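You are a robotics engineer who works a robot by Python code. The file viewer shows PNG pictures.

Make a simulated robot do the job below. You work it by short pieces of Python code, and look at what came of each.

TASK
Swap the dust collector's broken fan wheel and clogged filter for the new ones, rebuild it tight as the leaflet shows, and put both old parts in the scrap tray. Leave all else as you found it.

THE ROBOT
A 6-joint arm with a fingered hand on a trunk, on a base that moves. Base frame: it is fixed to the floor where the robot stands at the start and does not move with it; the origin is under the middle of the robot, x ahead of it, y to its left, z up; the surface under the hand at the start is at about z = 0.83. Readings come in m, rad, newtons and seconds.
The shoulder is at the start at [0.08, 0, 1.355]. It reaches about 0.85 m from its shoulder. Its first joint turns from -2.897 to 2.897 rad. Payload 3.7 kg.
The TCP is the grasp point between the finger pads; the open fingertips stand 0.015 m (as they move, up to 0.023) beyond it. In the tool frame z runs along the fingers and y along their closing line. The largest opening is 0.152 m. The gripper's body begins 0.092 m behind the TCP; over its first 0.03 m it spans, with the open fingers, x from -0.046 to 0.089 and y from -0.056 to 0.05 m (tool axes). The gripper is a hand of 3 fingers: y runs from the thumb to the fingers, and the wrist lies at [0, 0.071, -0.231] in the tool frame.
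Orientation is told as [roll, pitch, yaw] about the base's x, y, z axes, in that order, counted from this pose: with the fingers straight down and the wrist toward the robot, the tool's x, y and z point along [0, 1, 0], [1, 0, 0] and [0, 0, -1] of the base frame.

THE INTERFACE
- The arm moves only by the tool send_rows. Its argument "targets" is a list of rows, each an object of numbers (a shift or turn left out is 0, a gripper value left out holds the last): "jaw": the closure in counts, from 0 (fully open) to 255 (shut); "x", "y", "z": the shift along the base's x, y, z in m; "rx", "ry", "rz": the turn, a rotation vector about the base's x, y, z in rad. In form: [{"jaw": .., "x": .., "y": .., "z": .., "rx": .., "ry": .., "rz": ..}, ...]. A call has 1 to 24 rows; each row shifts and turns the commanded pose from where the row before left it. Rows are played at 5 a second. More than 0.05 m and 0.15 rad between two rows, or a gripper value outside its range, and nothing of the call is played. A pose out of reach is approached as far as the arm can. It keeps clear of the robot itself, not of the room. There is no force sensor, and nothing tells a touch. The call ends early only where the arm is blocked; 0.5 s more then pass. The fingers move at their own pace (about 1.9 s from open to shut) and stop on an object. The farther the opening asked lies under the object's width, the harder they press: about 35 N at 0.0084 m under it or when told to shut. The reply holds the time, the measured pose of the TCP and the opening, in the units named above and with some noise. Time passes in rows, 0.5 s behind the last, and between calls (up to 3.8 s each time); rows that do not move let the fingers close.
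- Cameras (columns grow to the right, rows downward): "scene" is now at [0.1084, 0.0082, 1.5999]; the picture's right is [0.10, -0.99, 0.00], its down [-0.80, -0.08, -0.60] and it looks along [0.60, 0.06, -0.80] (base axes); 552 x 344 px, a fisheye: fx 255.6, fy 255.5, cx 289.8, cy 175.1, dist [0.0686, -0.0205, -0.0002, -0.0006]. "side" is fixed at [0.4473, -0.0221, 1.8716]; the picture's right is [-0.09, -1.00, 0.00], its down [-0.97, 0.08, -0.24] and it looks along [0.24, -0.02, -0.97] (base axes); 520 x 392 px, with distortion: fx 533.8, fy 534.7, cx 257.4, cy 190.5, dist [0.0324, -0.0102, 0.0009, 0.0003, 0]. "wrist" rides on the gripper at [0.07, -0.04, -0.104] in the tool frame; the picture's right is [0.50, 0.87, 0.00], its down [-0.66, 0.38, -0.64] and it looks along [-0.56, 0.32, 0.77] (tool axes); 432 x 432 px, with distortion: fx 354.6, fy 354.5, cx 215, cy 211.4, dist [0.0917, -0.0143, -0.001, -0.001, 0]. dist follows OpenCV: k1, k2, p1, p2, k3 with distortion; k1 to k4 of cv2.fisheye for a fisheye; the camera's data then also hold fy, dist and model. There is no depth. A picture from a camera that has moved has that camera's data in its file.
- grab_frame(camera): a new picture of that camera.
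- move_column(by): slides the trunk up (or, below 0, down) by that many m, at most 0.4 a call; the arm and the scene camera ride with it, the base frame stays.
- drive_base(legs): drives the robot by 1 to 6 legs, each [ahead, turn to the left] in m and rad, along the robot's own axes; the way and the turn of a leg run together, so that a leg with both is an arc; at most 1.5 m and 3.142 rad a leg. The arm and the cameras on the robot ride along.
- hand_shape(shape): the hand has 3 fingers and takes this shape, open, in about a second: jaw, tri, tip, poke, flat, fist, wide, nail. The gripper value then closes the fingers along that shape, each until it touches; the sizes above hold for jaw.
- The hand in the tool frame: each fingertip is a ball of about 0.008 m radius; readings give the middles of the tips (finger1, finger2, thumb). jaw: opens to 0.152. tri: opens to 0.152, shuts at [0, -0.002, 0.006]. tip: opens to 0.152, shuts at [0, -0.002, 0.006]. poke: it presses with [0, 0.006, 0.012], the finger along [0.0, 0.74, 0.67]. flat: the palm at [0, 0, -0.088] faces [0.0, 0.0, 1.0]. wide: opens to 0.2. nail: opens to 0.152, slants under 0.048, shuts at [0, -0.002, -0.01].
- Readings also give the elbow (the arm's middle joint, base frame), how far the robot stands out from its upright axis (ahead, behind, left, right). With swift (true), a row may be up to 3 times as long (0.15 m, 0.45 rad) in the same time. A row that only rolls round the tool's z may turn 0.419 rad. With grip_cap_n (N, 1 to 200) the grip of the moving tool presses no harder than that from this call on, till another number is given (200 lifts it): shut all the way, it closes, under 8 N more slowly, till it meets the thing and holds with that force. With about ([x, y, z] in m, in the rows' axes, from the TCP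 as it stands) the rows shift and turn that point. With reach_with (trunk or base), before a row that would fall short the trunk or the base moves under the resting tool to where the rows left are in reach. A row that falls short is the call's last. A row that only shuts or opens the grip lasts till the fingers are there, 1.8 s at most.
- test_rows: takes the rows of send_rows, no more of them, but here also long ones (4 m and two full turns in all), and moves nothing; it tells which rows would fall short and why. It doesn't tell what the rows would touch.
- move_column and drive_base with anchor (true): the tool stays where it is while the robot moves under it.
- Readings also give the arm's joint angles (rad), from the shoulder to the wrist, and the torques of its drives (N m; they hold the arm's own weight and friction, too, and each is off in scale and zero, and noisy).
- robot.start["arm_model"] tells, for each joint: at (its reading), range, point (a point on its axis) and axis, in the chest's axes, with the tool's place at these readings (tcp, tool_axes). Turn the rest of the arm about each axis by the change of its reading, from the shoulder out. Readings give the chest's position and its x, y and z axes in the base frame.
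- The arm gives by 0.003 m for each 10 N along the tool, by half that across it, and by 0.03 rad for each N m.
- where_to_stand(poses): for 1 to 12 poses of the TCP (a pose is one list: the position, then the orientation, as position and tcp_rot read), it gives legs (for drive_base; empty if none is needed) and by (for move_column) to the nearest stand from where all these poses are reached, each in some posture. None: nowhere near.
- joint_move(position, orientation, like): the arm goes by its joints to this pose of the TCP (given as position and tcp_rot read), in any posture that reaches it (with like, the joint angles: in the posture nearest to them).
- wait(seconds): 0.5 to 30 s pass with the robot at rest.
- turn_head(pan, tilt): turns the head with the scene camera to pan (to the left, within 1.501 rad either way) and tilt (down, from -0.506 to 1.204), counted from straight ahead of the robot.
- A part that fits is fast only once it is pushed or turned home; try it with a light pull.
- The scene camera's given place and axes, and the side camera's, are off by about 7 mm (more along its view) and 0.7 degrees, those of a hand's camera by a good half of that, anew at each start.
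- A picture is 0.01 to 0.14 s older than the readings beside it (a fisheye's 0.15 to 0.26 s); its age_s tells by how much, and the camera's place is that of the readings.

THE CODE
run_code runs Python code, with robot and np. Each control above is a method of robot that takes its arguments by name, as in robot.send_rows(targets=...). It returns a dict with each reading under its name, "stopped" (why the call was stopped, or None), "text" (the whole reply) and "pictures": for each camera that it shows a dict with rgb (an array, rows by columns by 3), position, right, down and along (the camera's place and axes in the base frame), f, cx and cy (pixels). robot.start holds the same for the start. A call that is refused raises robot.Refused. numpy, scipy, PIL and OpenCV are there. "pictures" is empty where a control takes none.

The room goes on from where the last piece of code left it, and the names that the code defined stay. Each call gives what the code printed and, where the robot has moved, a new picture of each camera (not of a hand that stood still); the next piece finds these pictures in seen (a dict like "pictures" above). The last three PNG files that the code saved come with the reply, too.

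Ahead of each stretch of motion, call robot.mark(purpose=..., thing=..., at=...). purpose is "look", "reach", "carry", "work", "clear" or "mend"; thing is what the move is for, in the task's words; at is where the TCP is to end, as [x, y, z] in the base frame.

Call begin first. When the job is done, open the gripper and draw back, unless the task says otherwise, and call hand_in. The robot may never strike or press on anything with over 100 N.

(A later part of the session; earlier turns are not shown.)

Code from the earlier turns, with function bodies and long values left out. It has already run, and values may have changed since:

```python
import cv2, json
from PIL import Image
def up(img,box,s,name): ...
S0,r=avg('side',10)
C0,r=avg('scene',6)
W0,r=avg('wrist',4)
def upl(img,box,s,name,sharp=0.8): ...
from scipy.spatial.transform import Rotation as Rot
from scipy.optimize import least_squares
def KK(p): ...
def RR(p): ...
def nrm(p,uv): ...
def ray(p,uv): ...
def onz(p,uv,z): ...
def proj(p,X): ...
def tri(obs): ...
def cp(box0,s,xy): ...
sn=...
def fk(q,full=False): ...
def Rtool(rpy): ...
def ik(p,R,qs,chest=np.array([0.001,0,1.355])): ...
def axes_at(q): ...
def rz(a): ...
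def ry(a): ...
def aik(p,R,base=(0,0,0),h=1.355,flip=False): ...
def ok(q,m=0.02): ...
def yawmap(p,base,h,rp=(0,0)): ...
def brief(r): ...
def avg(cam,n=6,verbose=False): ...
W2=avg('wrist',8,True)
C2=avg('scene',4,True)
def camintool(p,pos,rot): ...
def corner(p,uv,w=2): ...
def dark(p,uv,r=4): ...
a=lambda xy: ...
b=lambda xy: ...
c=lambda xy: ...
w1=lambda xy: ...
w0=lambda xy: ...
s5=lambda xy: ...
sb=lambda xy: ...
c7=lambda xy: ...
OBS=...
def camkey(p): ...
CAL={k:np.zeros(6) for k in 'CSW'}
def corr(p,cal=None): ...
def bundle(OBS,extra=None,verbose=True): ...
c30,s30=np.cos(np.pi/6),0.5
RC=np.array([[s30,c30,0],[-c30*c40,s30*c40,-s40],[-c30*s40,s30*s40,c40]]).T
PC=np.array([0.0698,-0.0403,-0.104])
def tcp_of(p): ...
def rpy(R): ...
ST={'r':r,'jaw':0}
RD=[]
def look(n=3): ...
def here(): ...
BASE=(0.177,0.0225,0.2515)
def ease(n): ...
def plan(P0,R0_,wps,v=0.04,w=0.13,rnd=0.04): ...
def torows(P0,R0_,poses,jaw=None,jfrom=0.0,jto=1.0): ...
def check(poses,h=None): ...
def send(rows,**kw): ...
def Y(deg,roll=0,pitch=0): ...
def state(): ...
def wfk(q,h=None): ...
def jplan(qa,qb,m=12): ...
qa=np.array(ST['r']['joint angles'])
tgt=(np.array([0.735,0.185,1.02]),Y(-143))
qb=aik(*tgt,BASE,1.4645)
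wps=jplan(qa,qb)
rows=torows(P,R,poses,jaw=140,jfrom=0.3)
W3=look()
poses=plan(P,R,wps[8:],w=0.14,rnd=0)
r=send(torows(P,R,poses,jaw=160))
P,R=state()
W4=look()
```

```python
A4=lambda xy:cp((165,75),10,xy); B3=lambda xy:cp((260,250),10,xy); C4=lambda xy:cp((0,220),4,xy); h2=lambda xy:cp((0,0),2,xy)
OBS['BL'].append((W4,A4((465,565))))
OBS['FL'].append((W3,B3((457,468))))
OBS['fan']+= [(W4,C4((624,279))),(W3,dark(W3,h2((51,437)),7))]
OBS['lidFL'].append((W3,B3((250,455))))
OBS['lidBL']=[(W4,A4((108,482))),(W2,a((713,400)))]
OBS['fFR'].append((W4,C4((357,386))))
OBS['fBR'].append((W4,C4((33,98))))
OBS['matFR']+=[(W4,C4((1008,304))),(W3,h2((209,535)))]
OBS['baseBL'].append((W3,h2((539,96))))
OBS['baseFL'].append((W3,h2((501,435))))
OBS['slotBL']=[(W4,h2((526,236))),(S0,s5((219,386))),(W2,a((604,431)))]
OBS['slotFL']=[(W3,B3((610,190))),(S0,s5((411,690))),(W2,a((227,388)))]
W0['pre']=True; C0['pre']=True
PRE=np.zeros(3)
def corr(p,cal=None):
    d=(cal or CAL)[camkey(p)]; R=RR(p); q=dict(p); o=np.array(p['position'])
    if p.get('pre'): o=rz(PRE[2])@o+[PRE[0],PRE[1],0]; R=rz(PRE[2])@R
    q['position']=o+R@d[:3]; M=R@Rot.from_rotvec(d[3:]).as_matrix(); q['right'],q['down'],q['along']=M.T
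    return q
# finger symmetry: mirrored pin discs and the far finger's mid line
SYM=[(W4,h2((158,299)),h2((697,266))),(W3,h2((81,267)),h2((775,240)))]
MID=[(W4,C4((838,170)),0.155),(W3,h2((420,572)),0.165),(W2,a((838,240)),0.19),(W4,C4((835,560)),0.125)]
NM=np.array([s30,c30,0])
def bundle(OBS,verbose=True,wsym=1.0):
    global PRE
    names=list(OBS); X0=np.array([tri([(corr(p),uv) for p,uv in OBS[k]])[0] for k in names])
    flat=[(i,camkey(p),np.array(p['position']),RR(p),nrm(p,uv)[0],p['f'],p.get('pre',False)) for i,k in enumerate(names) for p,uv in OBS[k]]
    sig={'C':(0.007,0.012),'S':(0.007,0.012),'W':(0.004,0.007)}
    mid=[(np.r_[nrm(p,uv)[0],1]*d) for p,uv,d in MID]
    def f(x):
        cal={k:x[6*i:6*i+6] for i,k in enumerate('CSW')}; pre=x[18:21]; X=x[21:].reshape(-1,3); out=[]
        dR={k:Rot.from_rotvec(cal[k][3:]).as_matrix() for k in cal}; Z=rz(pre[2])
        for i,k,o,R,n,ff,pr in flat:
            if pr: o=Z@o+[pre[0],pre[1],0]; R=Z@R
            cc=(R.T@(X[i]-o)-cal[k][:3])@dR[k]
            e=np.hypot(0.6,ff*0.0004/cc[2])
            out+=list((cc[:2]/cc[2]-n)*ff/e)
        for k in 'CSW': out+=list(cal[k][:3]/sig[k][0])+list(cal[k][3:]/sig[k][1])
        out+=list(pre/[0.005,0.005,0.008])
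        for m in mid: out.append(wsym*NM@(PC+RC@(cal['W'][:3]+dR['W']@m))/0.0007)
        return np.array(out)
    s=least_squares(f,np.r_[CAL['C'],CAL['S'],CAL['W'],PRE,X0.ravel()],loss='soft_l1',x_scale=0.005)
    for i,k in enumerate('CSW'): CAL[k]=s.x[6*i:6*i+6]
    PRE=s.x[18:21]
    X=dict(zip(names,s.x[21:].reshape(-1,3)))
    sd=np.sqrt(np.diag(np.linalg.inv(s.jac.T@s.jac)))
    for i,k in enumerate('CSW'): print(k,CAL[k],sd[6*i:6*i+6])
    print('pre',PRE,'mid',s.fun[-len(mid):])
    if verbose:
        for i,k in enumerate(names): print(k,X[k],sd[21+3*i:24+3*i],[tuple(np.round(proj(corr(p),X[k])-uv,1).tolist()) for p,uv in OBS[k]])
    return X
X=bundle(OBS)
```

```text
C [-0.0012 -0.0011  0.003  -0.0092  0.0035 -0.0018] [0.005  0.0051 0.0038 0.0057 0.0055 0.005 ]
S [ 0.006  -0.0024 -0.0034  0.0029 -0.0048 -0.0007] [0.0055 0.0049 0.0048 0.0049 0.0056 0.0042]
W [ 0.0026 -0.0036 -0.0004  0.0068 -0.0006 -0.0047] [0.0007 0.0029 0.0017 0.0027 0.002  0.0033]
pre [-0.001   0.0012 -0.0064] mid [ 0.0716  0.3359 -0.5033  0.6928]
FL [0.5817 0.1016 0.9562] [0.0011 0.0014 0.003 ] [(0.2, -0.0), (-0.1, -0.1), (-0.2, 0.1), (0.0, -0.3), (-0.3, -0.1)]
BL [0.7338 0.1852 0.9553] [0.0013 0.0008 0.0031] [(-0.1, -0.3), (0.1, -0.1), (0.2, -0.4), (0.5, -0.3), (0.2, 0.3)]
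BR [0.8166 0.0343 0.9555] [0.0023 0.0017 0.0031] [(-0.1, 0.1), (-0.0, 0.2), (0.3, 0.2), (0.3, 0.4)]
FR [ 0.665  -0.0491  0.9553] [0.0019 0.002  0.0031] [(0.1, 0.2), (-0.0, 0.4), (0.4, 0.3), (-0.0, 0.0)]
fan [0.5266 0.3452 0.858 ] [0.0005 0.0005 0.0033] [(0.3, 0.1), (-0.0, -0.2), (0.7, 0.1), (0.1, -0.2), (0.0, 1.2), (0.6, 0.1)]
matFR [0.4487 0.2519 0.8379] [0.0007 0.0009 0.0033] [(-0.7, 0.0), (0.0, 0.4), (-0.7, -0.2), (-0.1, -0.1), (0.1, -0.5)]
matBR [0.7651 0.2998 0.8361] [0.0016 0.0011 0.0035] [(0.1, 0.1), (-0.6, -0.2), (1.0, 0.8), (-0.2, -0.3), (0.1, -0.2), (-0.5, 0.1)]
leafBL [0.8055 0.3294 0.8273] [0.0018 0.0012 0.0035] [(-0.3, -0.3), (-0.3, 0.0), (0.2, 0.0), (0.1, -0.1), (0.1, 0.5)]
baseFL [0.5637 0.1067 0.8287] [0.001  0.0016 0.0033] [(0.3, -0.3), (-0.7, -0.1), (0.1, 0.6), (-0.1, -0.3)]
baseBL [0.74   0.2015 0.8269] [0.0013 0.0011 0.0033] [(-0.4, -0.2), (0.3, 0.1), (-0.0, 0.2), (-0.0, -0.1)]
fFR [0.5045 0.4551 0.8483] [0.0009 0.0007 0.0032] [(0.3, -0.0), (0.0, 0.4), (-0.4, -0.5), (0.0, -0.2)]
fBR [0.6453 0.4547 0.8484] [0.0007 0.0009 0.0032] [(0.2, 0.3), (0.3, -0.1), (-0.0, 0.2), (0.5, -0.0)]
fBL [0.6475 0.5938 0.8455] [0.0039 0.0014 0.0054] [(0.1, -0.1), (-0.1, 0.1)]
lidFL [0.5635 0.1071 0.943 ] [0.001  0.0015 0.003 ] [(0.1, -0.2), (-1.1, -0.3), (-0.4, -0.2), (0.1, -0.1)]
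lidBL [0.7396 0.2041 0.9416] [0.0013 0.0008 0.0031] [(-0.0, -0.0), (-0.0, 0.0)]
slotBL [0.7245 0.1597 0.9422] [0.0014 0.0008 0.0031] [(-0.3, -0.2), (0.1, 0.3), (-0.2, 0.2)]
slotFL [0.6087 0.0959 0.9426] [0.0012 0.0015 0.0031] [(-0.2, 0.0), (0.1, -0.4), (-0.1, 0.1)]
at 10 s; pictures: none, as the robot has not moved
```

```python
def sphere_outline(p,c,r):
    o=p['position']; d=c-o; L=np.linalg.norm(d); d/=L
    u=np.cross(d,[0.3,0.5,0.8]); u/=np.linalg.norm(u); v=np.cross(d,u); a=np.linspace(0,2*np.pi,40)
    return proj(p,c+r*L/np.sqrt(L*L-r*r)*(np.outer(np.cos(a),u)+np.outer(np.sin(a),v)))
def circle(c,r,n=48):
    a=np.linspace(0,2*np.pi,n); return np.array(c)+r*np.c_[np.cos(a),np.sin(a),0*a]
def show(p,name,box=None,s=2,lines=(),pts=(),tips=False,gamma=1.0,sharp=0.2):
    box=box or (0,0,p['rgb'].shape[1],p['rgb'].shape[0]); x0,y0,x1,y1=[int(v) for v in box]
    im=cv2.resize(p['fl'][y0:y1,x0:x1].astype(np.float32),None,fx=s,fy=s,interpolation=cv2.INTER_LANCZOS4)
    if sharp: im=im+sharp*(im-cv2.GaussianBlur(im,(0,0),s*0.9))
    im=(255*(np.clip(im,0,255)/255)**gamma).astype(np.uint8).copy()
    pc=corr(p); T=lambda uv:np.round(((np.array(uv).reshape(-1,2)-[x0,y0]+.5)*s-.5)*8).astype(np.int32)
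    cols=[(255,0,0),(0,255,0),(0,200,255),(255,255,0),(255,0,255)]
    for i,L in enumerate(lines): cv2.polylines(im,[T(proj(pc,L))],False,cols[i%5],1,cv2.LINE_AA,3)
    for X_ in pts:
        u=T(proj(pc,X_))[0]//8; cv2.drawMarker(im,(int(u[0]),int(u[1])),(255,0,0),cv2.MARKER_CROSS,9,1)
    if tips:
        for t_ in p['tips']: cv2.polylines(im,[T(sphere_outline(pc,p['P']+p['R']@t_,0.008))],True,(255,255,0),1,cv2.LINE_AA,3)
    Image.fromarray(im).save(name)
show(W4,'a.png',(30,80,400,320),4,lines=[circle(X['BL'],0.013),circle(X['BL']-[0,0,0.009],0.013),circle(X['BL'],0.003)],tips=True,gamma=0.7)
show(W3,'b.png',(0,70,432,340),3,lines=[circle(X['FL'],0.013),circle(X['FL']-[0,0,0.009],0.013)],tips=True,gamma=0.7)
```

```text
at 10 s; pictures: a.png, b.png
```

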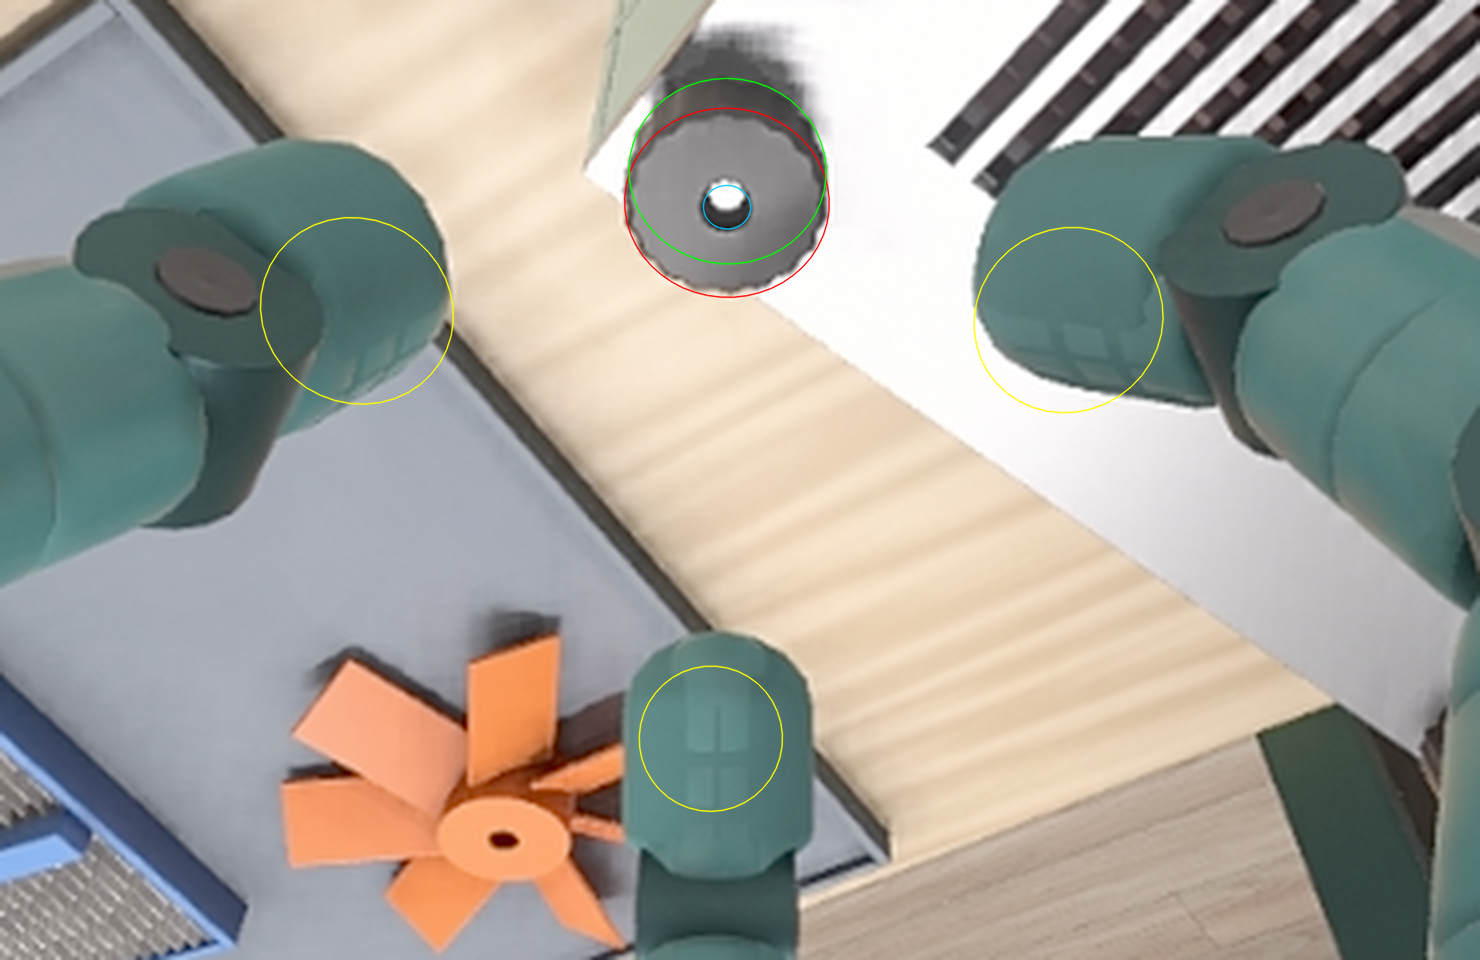

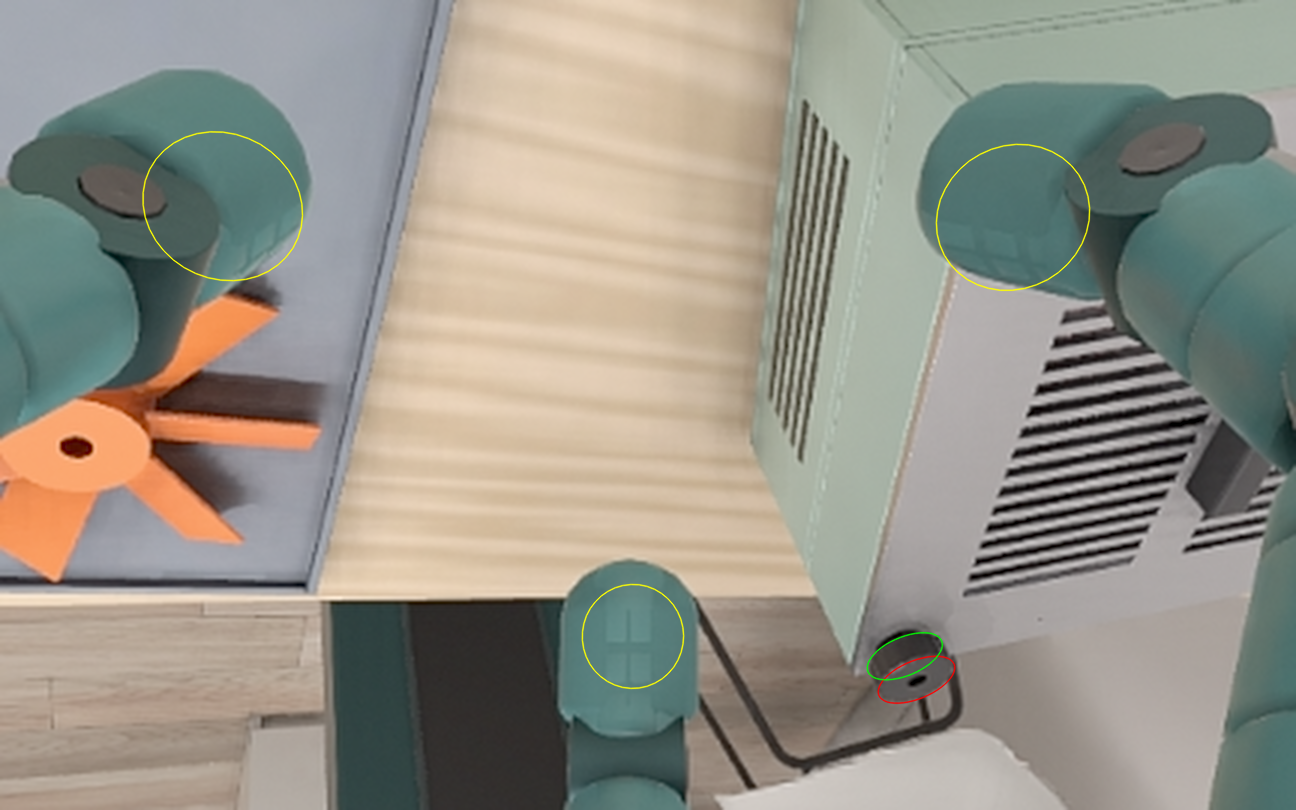

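```python
DZ=0.003
CAL['W'][:3]+=RC.T@np.array([0,0,-DZ])
for k in 'CS':
    CAL[k][:3]+=RR(S0 if k=='S' else C2).T@np.array([0,0,DZ])
X={k:v+[0,0,DZ] for k,v in X.items()}
def go(wps,jaw=None,v=0.04,w=0.13,rnd=0.04,jfrom=0.0,jto=1.0,start=None,extra=(),**kw):
    P,R=start or here()
    poses=plan(P,R,wps,v=v,w=w,rnd=rnd); c=check(poses)
    if '.' in c: print('model says',c)
    rows=torows(P,R,poses,jaw,jfrom,jto)+list(extra)
    if '.' in c:
        t=robot.test_rows(targets=rows[:24])['text']
        if 'every row' not in t: print(t); raise RuntimeError('not in reach')
    send(rows,**kw); return state()
NB=X['BL'].copy()
go([((NB[0],NB[1],0.9635),Y(-143))],jaw=188,v=0.015)
W5=look()
show(W5,'a.png',(110,120,320,290),6,lines=[circle(NB,0.0125),circle(NB-[0,0,0.009],0.0125),circle(NB,0.003)],tips=True,gamma=0.7)
print(W5['tips'])
```

```text
t 11.4 P [0.7344 0.185  0.9638] rpy [   0.05    0.01 -142.78] read [0.7356, 0.1849, 0.9639] gap 0.0395 h 1.4646 q [0.019, 0.426, 0.0, 1.382, 0.284, -1.169, 2.7]
[[ 0.0235  0.0131  0.0053]
 [-0.0231  0.0132  0.0063]
 [ 0.     -0.0275  0.0055]]
at 11 s; pictures: scene, wrist, side, a.png
```

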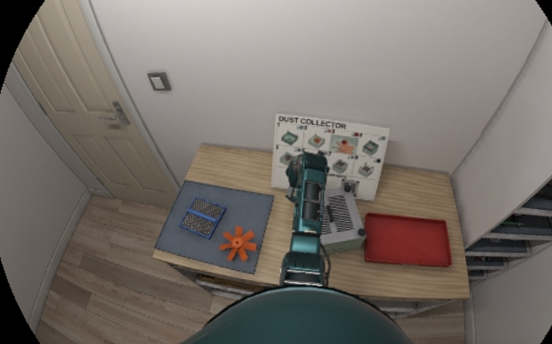

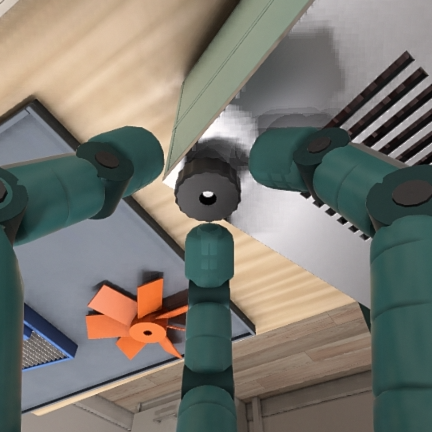

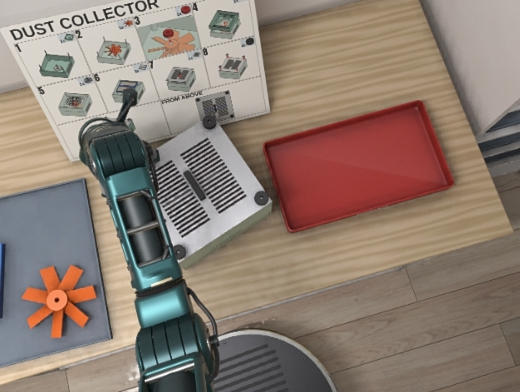

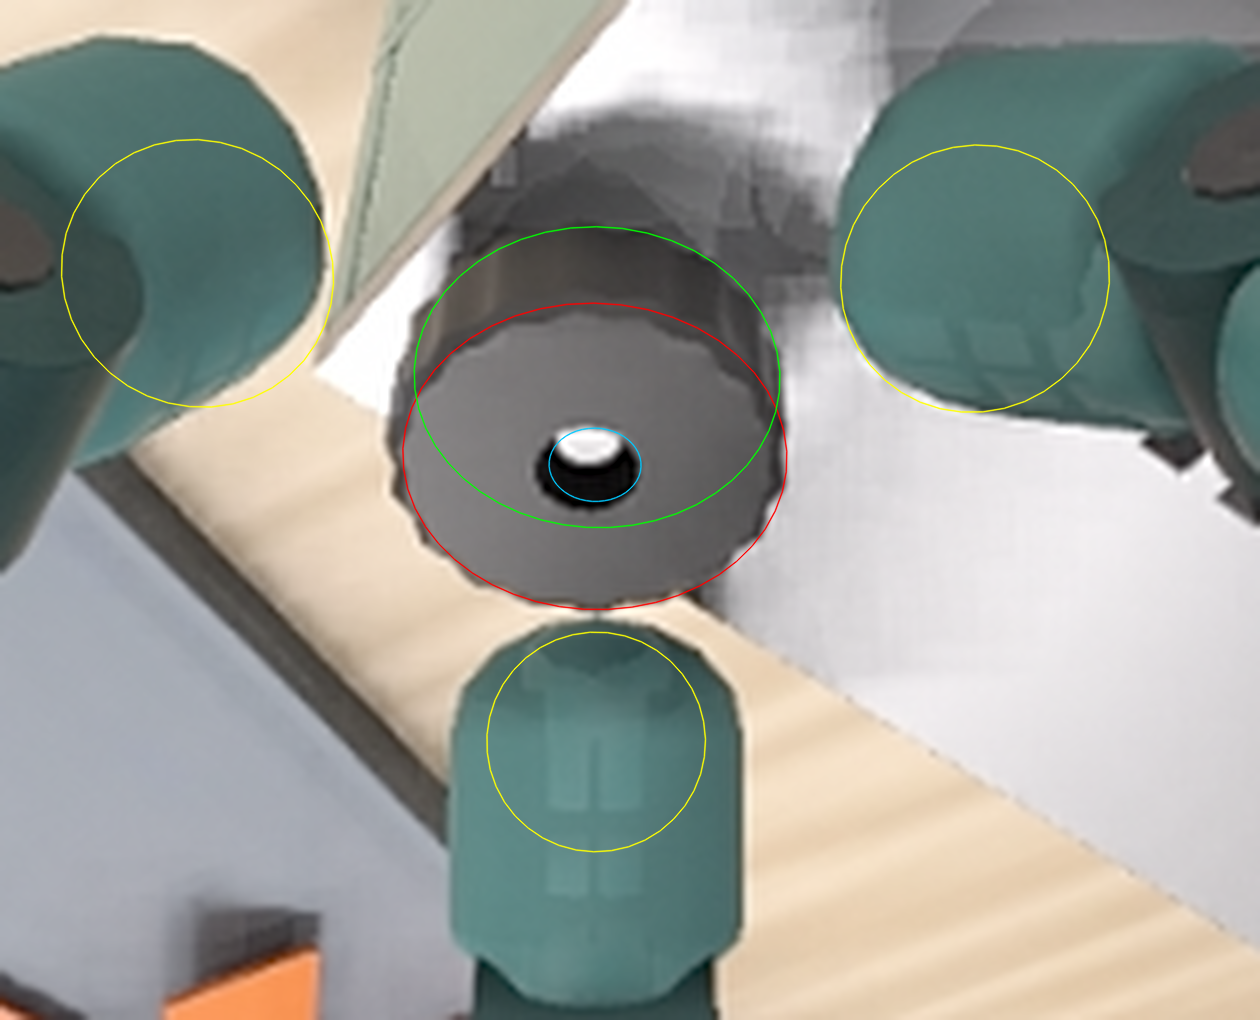

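```python
uv5=cp((110,120),6,(588,468))
NB,e=tri([(corr(W5),uv5),(corr(W4),A4((465,565))),(corr(W2),a((662,453))),(corr(S0),sn['BL'])]); print(NB,e, onz(corr(W5),uv5,NB[2]))
NB=onz(corr(W5),uv5,NB[2])
P,R=here()
robot.mark(purpose='work',thing='rear left thumb nut: unscrew',at=[float(NB[0]),float(NB[1]),0.962])
d=np.array([NB[0],NB[1],NB[2]+0.0035])-P; print(d)
r=send([dict(x=d[0],y=d[1],z=d[2]),dict(jaw=255)],grip_cap_n=15)
P,R=state(); W6=look(); print(W6['tips'], r['joint torques'])
def turn_rows(deg,dz=0,step=0.21):
    n=int(np.ceil(abs(np.radians(deg))/step))+1
    w=np.ones(n); w[0]=w[-1]=0.5; w/=w.sum()
    return [dict(rz=float(np.radians(deg)*x),z=float(dz*x)) for x in w]
r=send(turn_rows(90,0.0003))
P,R=state(); W7=look(); print(W7['tips'], r['joint torques'])
show(W6,'a.png',(110,120,320,290),5,lines=[circle(NB,0.0125),circle(NB,0.003)],gamma=0.7)
show(W7,'b.png',(110,120,320,290),5,lines=[circle(NB,0.0125),circle(NB,0.003)],gamma=0.7)
```

```text
[0.7338 0.1853 0.9586] [array([ 1.1, -0. ]), array([0.2, 0.6]), array([ 0.1, -0.3]), array([-0.1, -0.3])] [0.7339 0.1857 0.9586]
[-0.0004  0.0006 -0.0018]
t 12.9 P [0.7344 0.186  0.9637] rpy [   0.04    0.04 -142.94] read [0.7351, 0.1855, 0.963] gap 0.0211 h 1.4637 q [0.017, 0.424, 0.0, 1.379, 0.284, -1.161, 2.7]
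[[ 0.0154  0.0093  0.0056]
 [-0.0173  0.0102  0.0066]
 [ 0.0004 -0.0177  0.0055]] [-0.28, 10.88, 0.0, 4.47, 0.21, 0.69, -0.05]
t 15.1 P [0.733  0.1895 0.9626] rpy [ -0.16   0.41 -52.8 ] read [0.733, 0.188, 0.9626] gap 0.02 h 1.4631 q [0.086, 0.827, 0.0, 0.627, 0.628, -1.784, 1.121]
[[ 0.0136  0.0079  0.0048]
 [-0.0173  0.0102  0.0066]
 [ 0.0005 -0.0168  0.0059]] [1.84, 15.87, -0.15, 5.42, 0.05, 0.44, -0.25]
at 15 s; pictures: scene, wrist, side, a.png, b.png
```

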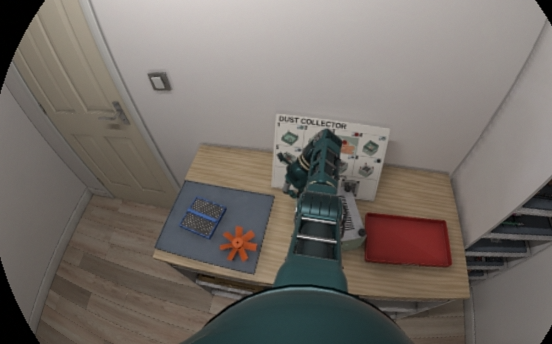

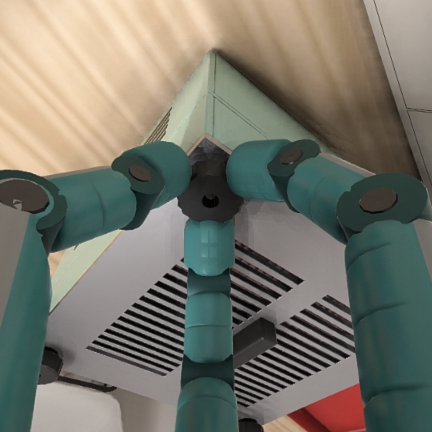

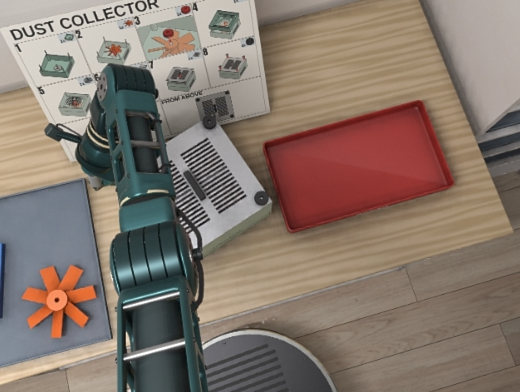

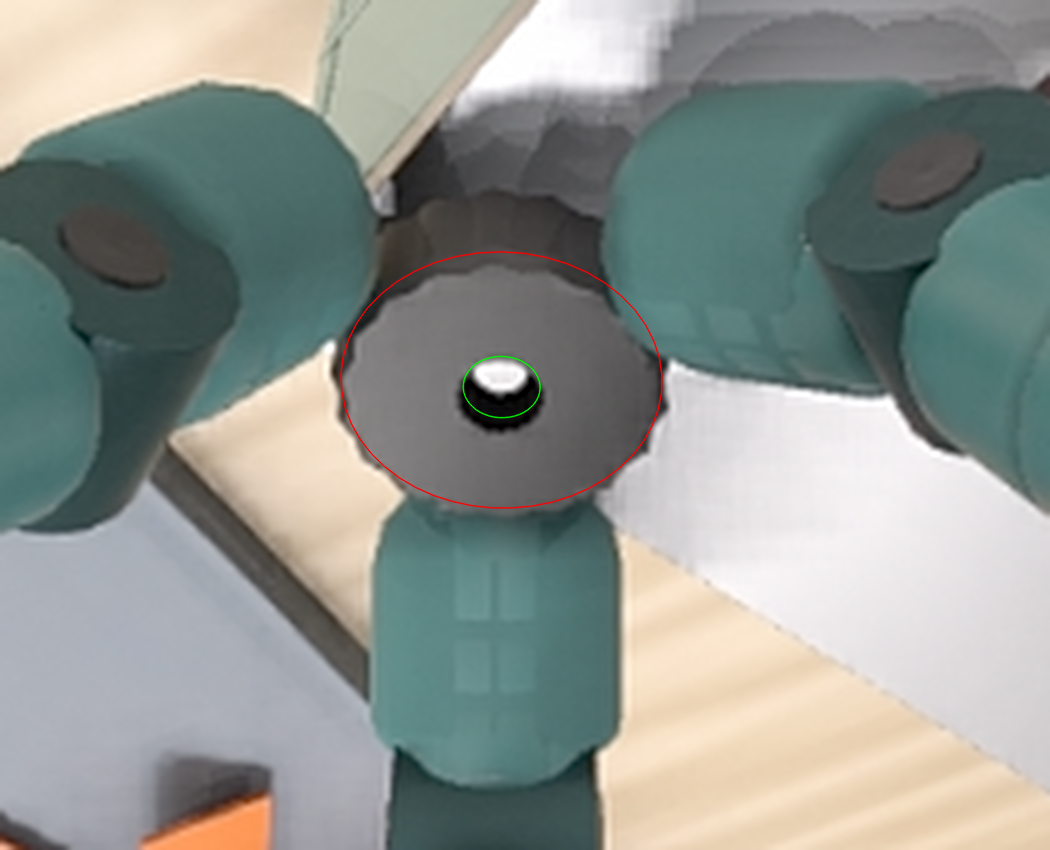

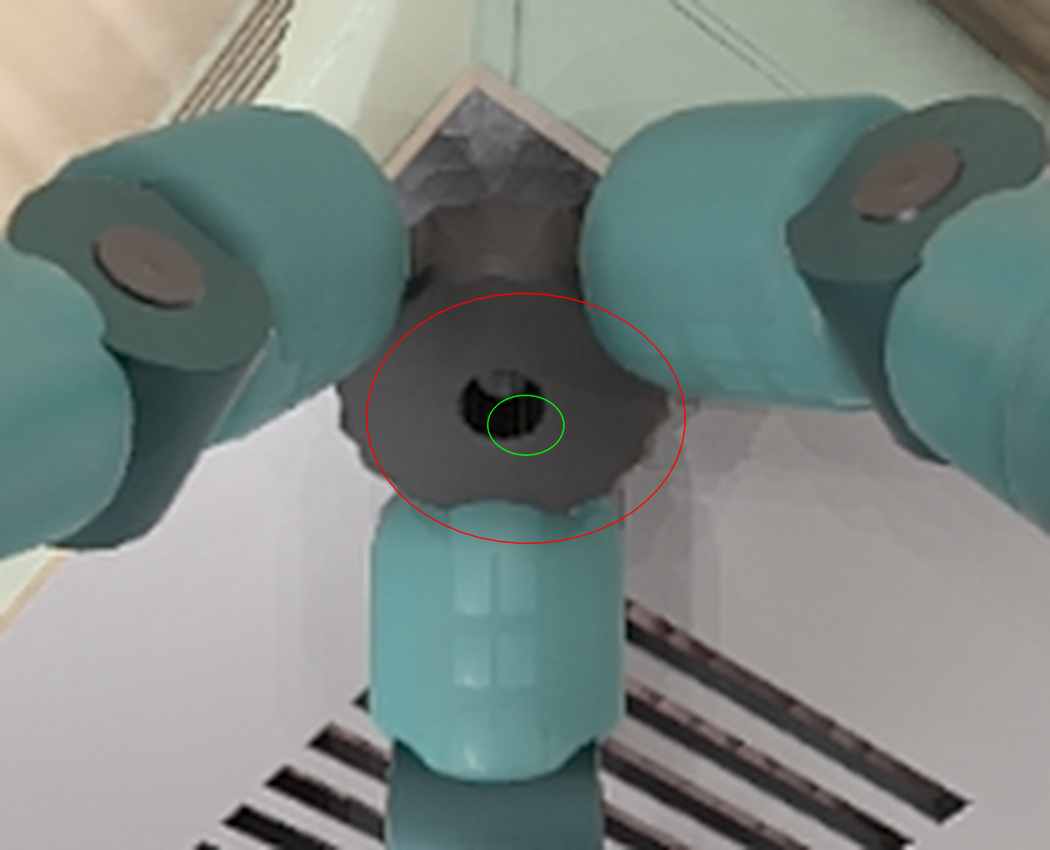

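```python
for i in range(3):
    r=robot.wait(seconds=0.5); ST['r']=r; state(); print(r['fingertips'], r['chest position'])
S1=avg('side',6)
def shift(p0,p1,box):
    x0,y0,x1,y1=box
    a=p0['fl'][y0:y1,x0:x1].mean(2).astype(np.float32); b=p1['fl'].mean(2).astype(np.float32)
    a=(a-a.mean())/a.std()
    M=np.array([[1,0,x0],[0,1,y0]],np.float32)
    cc,M=cv2.findTransformECC(a,b,M,cv2.MOTION_TRANSLATION,(3,50,1e-5),None,1)
    return np.round(M[:,2]-[x0,y0],2),round(cc,3)
print(shift(S0,S1,(250,187,274,211)),shift(S0,S1,(198,110,221,134)),shift(S0,S1,(205,140,245,215)),shift(S0,S1,(400,90,460,190)))
W8=look()
show(W8,'a.png',(170,150,250,230),12,gamma=0.5)
show(W6,'b.png',(170,150,250,230),12,gamma=0.5)
show(W8,'c.png',None,2,lines=[circle(X[k],0.0125) for k in ('FL','FR','BL')],pts=[X['baseBL'],X['lidBL'],X['slotFL'],X['lidFL']],tips=True,gamma=0.7)
```

```text
t 15.6 P [0.7329 0.1895 0.9626] rpy [ -0.14   0.44 -52.76] read [0.7329, 0.1879, 0.9626] gap 0.02 h 1.4631 q [0.086, 0.827, 0.0, 0.625, 0.628, -1.784, 1.119]
[[0.0136, 0.0079, 0.0048], [-0.0173, 0.0102, 0.0066], [0.0005, -0.0168, 0.0059]] [0.177, 0.0224, 1.4631]
t 16.1 P [0.7329 0.1894 0.9626] rpy [ -0.15   0.44 -52.76] read [0.7329, 0.188, 0.9625] gap 0.02 h 1.4631 q [0.086, 0.827, 0.0, 0.623, 0.628, -1.782, 1.119]
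[[0.0136, 0.0079, 0.0048], [-0.0173, 0.0102, 0.0066], [0.0005, -0.0168, 0.0059]] [0.177, 0.0224, 1.4631]
t 16.6 P [0.7329 0.1894 0.9626] rpy [ -0.15   0.43 -52.76] read [0.7329, 0.188, 0.9626] gap 0.02 h 1.4631 q [0.086, 0.827, 0.0, 0.623, 0.628, -1.782, 1.119]
[[0.0136, 0.0079, 0.0048], [-0.0173, 0.0102, 0.0066], [0.0005, -0.0168, 0.0059]] [0.1769, 0.0224, 1.4631]
(array([0.02, 0.06]), 0.991) (array([-0.27, -0.18]), 0.951) (array([0.01, 0.01]), 0.981) (array([-0.01, -0.  ]), 1.0)
at 17 s; pictures: scene, wrist, side, a.png, b.png, c.png
```

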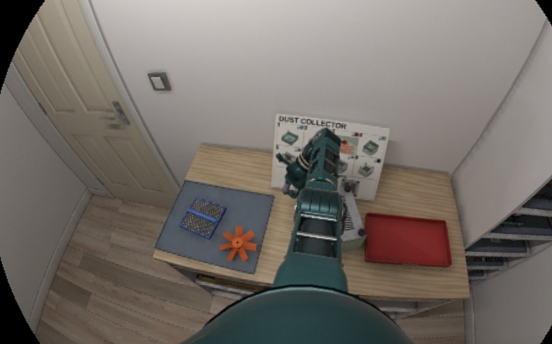

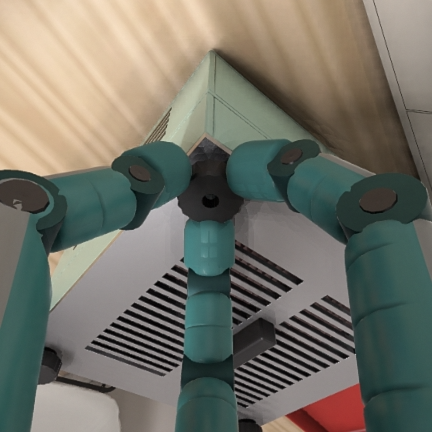

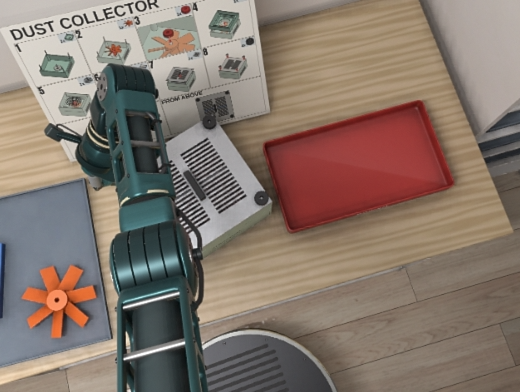

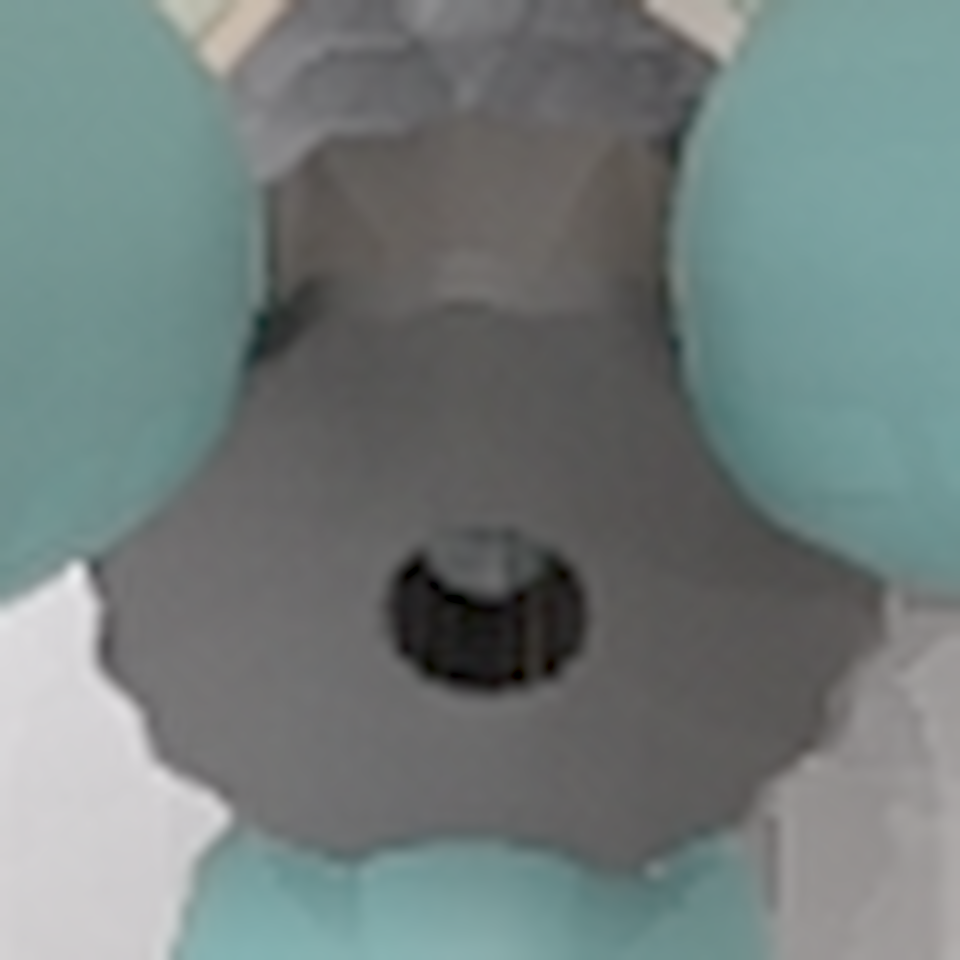

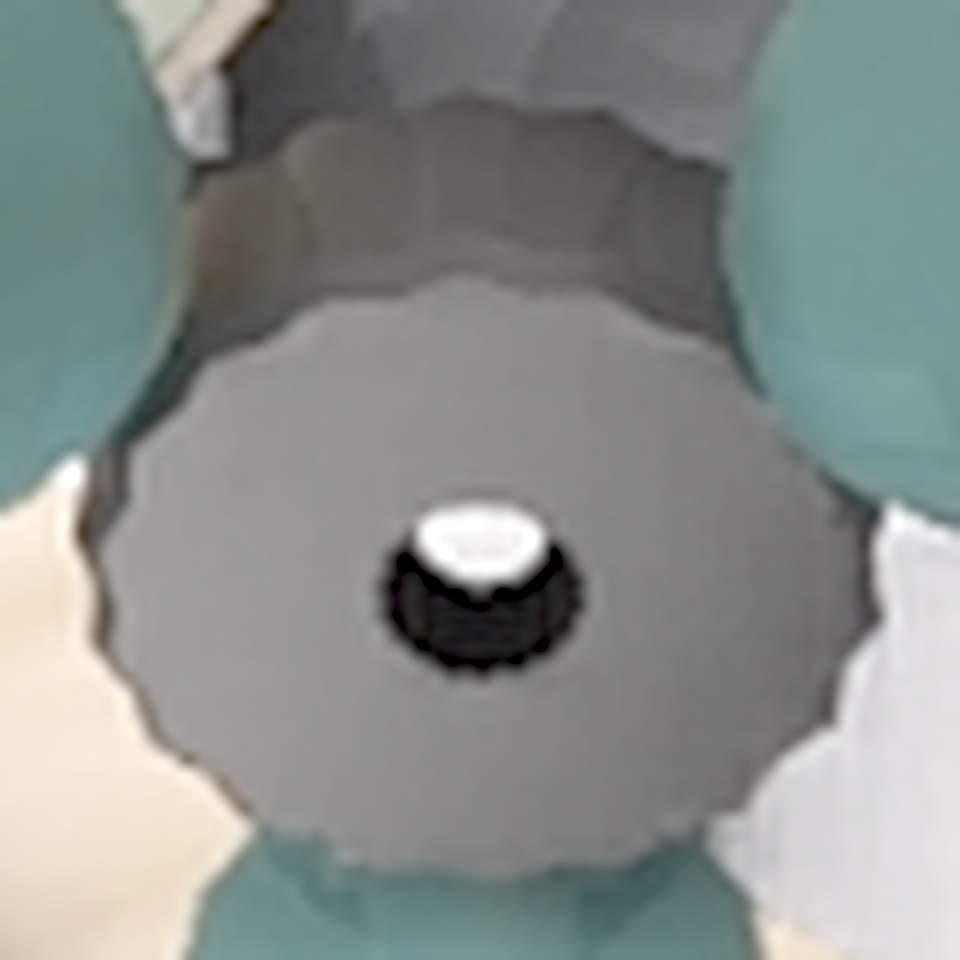

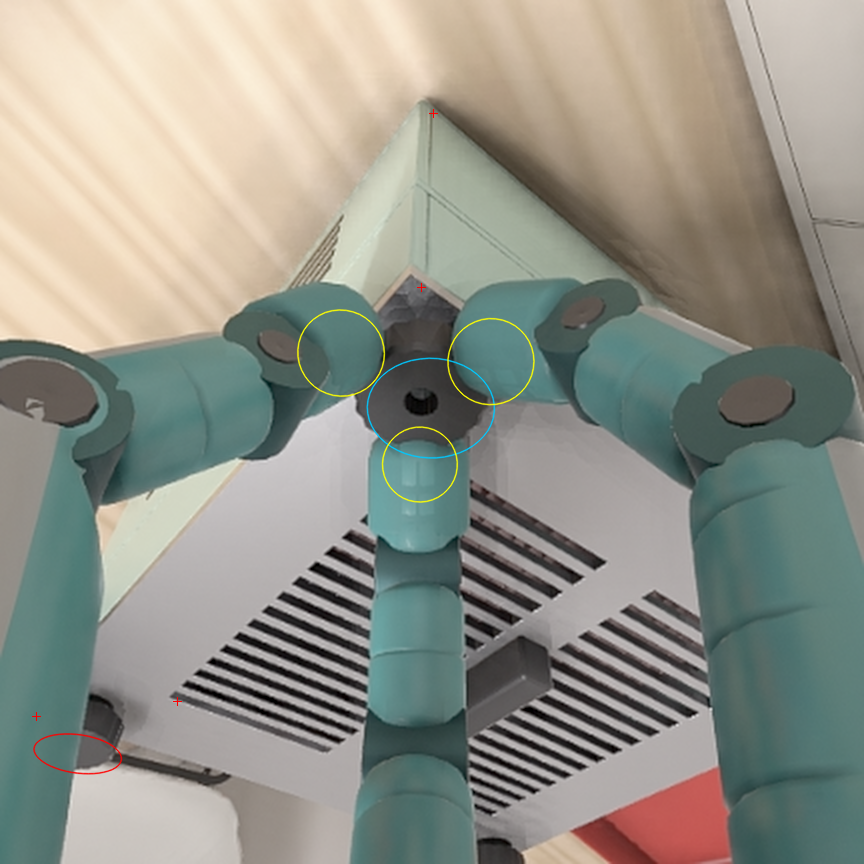

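```python
r=send([dict(jaw=192)])
P,R=state(); print(r['fingertips'], r['joint torques'])
W9=look()
show(W9,'a.png',(170,150,250,230),12,gamma=0.5)
show(W9,'c.png',None,2,lines=[circle(X[k],0.0125) for k in ('FL','FR')]+[circle(NB,0.0125)],pts=[X['baseBL'],X['lidBL'],X['slotFL'],X['lidFL']],tips=True,gamma=0.7)
for P_,R_,r_ in RD: print(np.array(r_['position'])-P_, R_.T@(np.array(r_['position'])-P_), np.array(r_['tcp_rot'])-rpy(R_), wfk(np.array(r_['joint angles']),r_['chest position'][2])[0]-P_)
```

```text
t 18.0 P [0.7337 0.1862 0.9639] rpy [ -0.13   0.04 -52.92] read [0.7353, 0.1849, 0.9633] gap 0.0372 h 1.4642 q [0.087, 0.826, 0.0, 0.632, 0.625, -1.784, 1.122]
[[0.0226, 0.0133, 0.0057], [-0.0223, 0.0131, 0.0061], [0.0003, -0.027, 0.0061]] [-0.01, 13.83, 0.0, 3.89, 0.52, -0.01, -0.03]
[-0.0009  0.0001 -0.0003] [ 0.0004 -0.0009  0.0003] [0.0004 0.0005 0.    ] [-0.0007  0.0007  0.0016]
[0.0011 0.0003 0.0007] [ 0.0011 -0.0002 -0.0007] [ 0.0008  0.002  -0.0004] [0.0005 0.0014 0.0011]
[ 0.0009 -0.0008  0.0008] [ 0.0012 -0.0002 -0.0008] [-0.0001  0.0015  0.0006] [ 0.0012 -0.0007  0.0014]
[ 0.0012 -0.0001  0.0001] [ 0.0009 -0.0009 -0.0001] [ 0.0011 -0.0012 -0.001 ] [ 0.0005 -0.0004  0.0014]
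[ 0.0007 -0.0005 -0.0007] [ 0.0008 -0.0003  0.0007] [0.0013 0.0004 0.0017] [ 0.0004 -0.0003 -0.0009]
[ 0.     -0.0015 -0.    ] [-0.0009  0.0012  0.    ] [0.0019 0.0009 0.0015] [ 0.0009 -0.0022 -0.    ]
[-0.     -0.0016  0.    ] [-0.001   0.0012 -0.    ] [0.0014 0.0023 0.0008] [ 0.0005 -0.0021 -0.0004]
[-0.     -0.0014 -0.0001] [-0.0009  0.0011  0.0001] [0.0016 0.0024 0.0008] [ 0.0004 -0.0021 -0.0009]
[-0.     -0.0014  0.    ] [-0.0009  0.0011 -0.    ] [0.0015 0.0024 0.0008] [ 0.0004 -0.0021 -0.0009]
[ 0.0016 -0.0013 -0.0006] [0.0005 0.002  0.0006] [ 0.0002  0.0024 -0.0024] [0.0013 0.0001 0.0002]
at 18 s; pictures: scene, wrist, side, a.png, c.png
```

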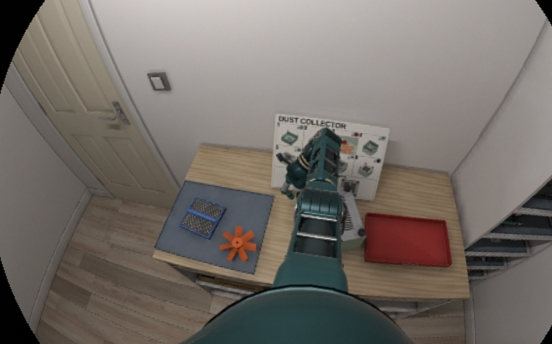

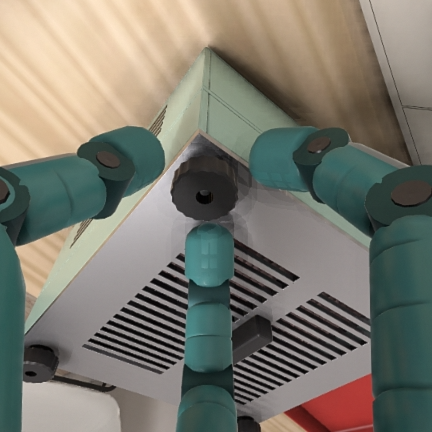

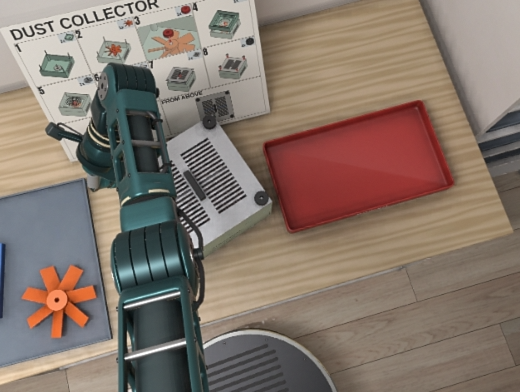

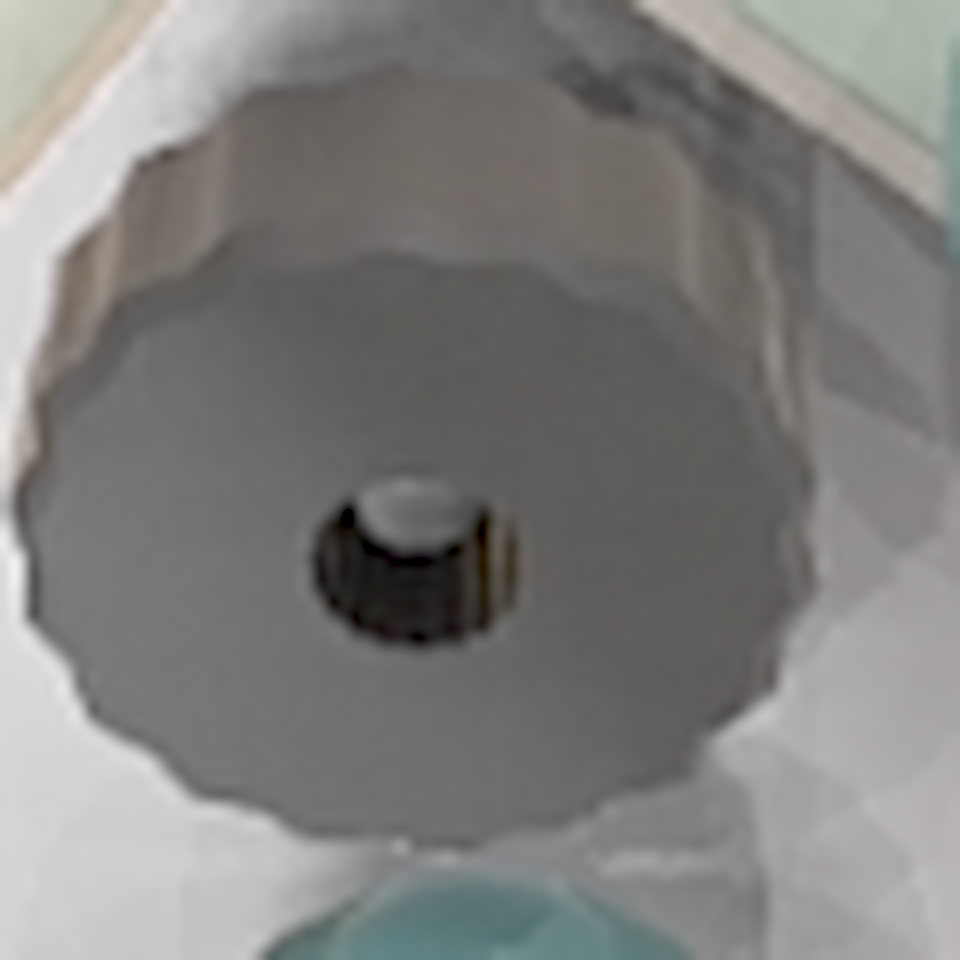

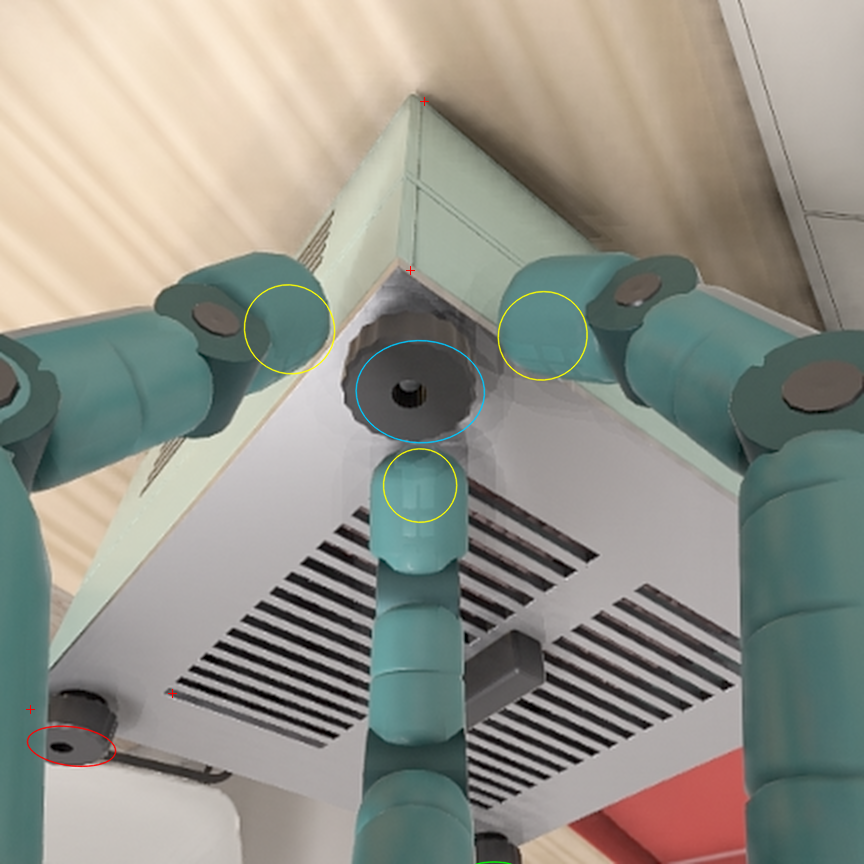

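```python
def mosaic(items,name,r=12,s=10,cols=6,gamma=0.7,mark=True):
    tiles=[]
    for lab,p,uv in items:
        x,y=int(round(uv[0])),int(round(uv[1]))
        im=cv2.getRectSubPix(p['fl'].astype(np.float32),(2*r+1,2*r+1),(float(uv[0]),float(uv[1])))
        im=cv2.resize(im,None,fx=s,fy=s,interpolation=cv2.INTER_CUBIC)
        lo,hi=np.percentile(im,0.5),np.percentile(im,99.5)
        im=(255*np.clip((im-lo)/(hi-lo+1e-6),0,1)**gamma).astype(np.uint8).copy(); c=im.shape[0]//2
        if mark:
            for a_,b_ in (((c-25,c),(c-8,c)),((c+8,c),(c+25,c)),((c,c-25),(c,c-8)),((c,c+8),(c,c+25))): cv2.line(im,a_,b_,(255,0,0),1)
            im[c,c]=(255,0,0)
        cv2.putText(im,lab,(3,14),cv2.FONT_HERSHEY_SIMPLEX,0.5,(255,255,0),1); tiles.append(im)
    while len(tiles)%cols: tiles.append(np.zeros_like(tiles[0]))
    Image.fromarray(np.vstack([np.hstack(tiles[i:i+cols]) for i in range(0,len(tiles),cols)])).save(name)
NEW=[('lidBL',W9,h2((403,267))),('lidBL',W5,cp((110,120),6,(314,368))),('baseBL',W9,h2((414,92))),('slotFL',W9,h2((163,691))),('FL',W9,h2((62,747))),
('slotBR1',W9,h2((600,555))),('slotBR1',W4,h2((716,26))),('slotBR1',W5,(408.5,50.5)),('fan',W5,dark(W5,(148.5,333),5)),('fFR',W5,(74,358)),('matFR',W5,(255.5,334)),('matBR',W5,(32.5,96)),('matBR',W4,h2((123,141))),('slotFL1',W9,h2((322,748))),('slotFL1',W3,h2((757,513))),('slotBL',W4,h2((526,236))),('slotFL',W3,B3((610,190))),('BL',W5,uv5)]
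mosaic([(k,p,uv) for k,p,uv in NEW],'a.png',r=11,s=10)
```

```text
at 18 s; pictures: a.png
```

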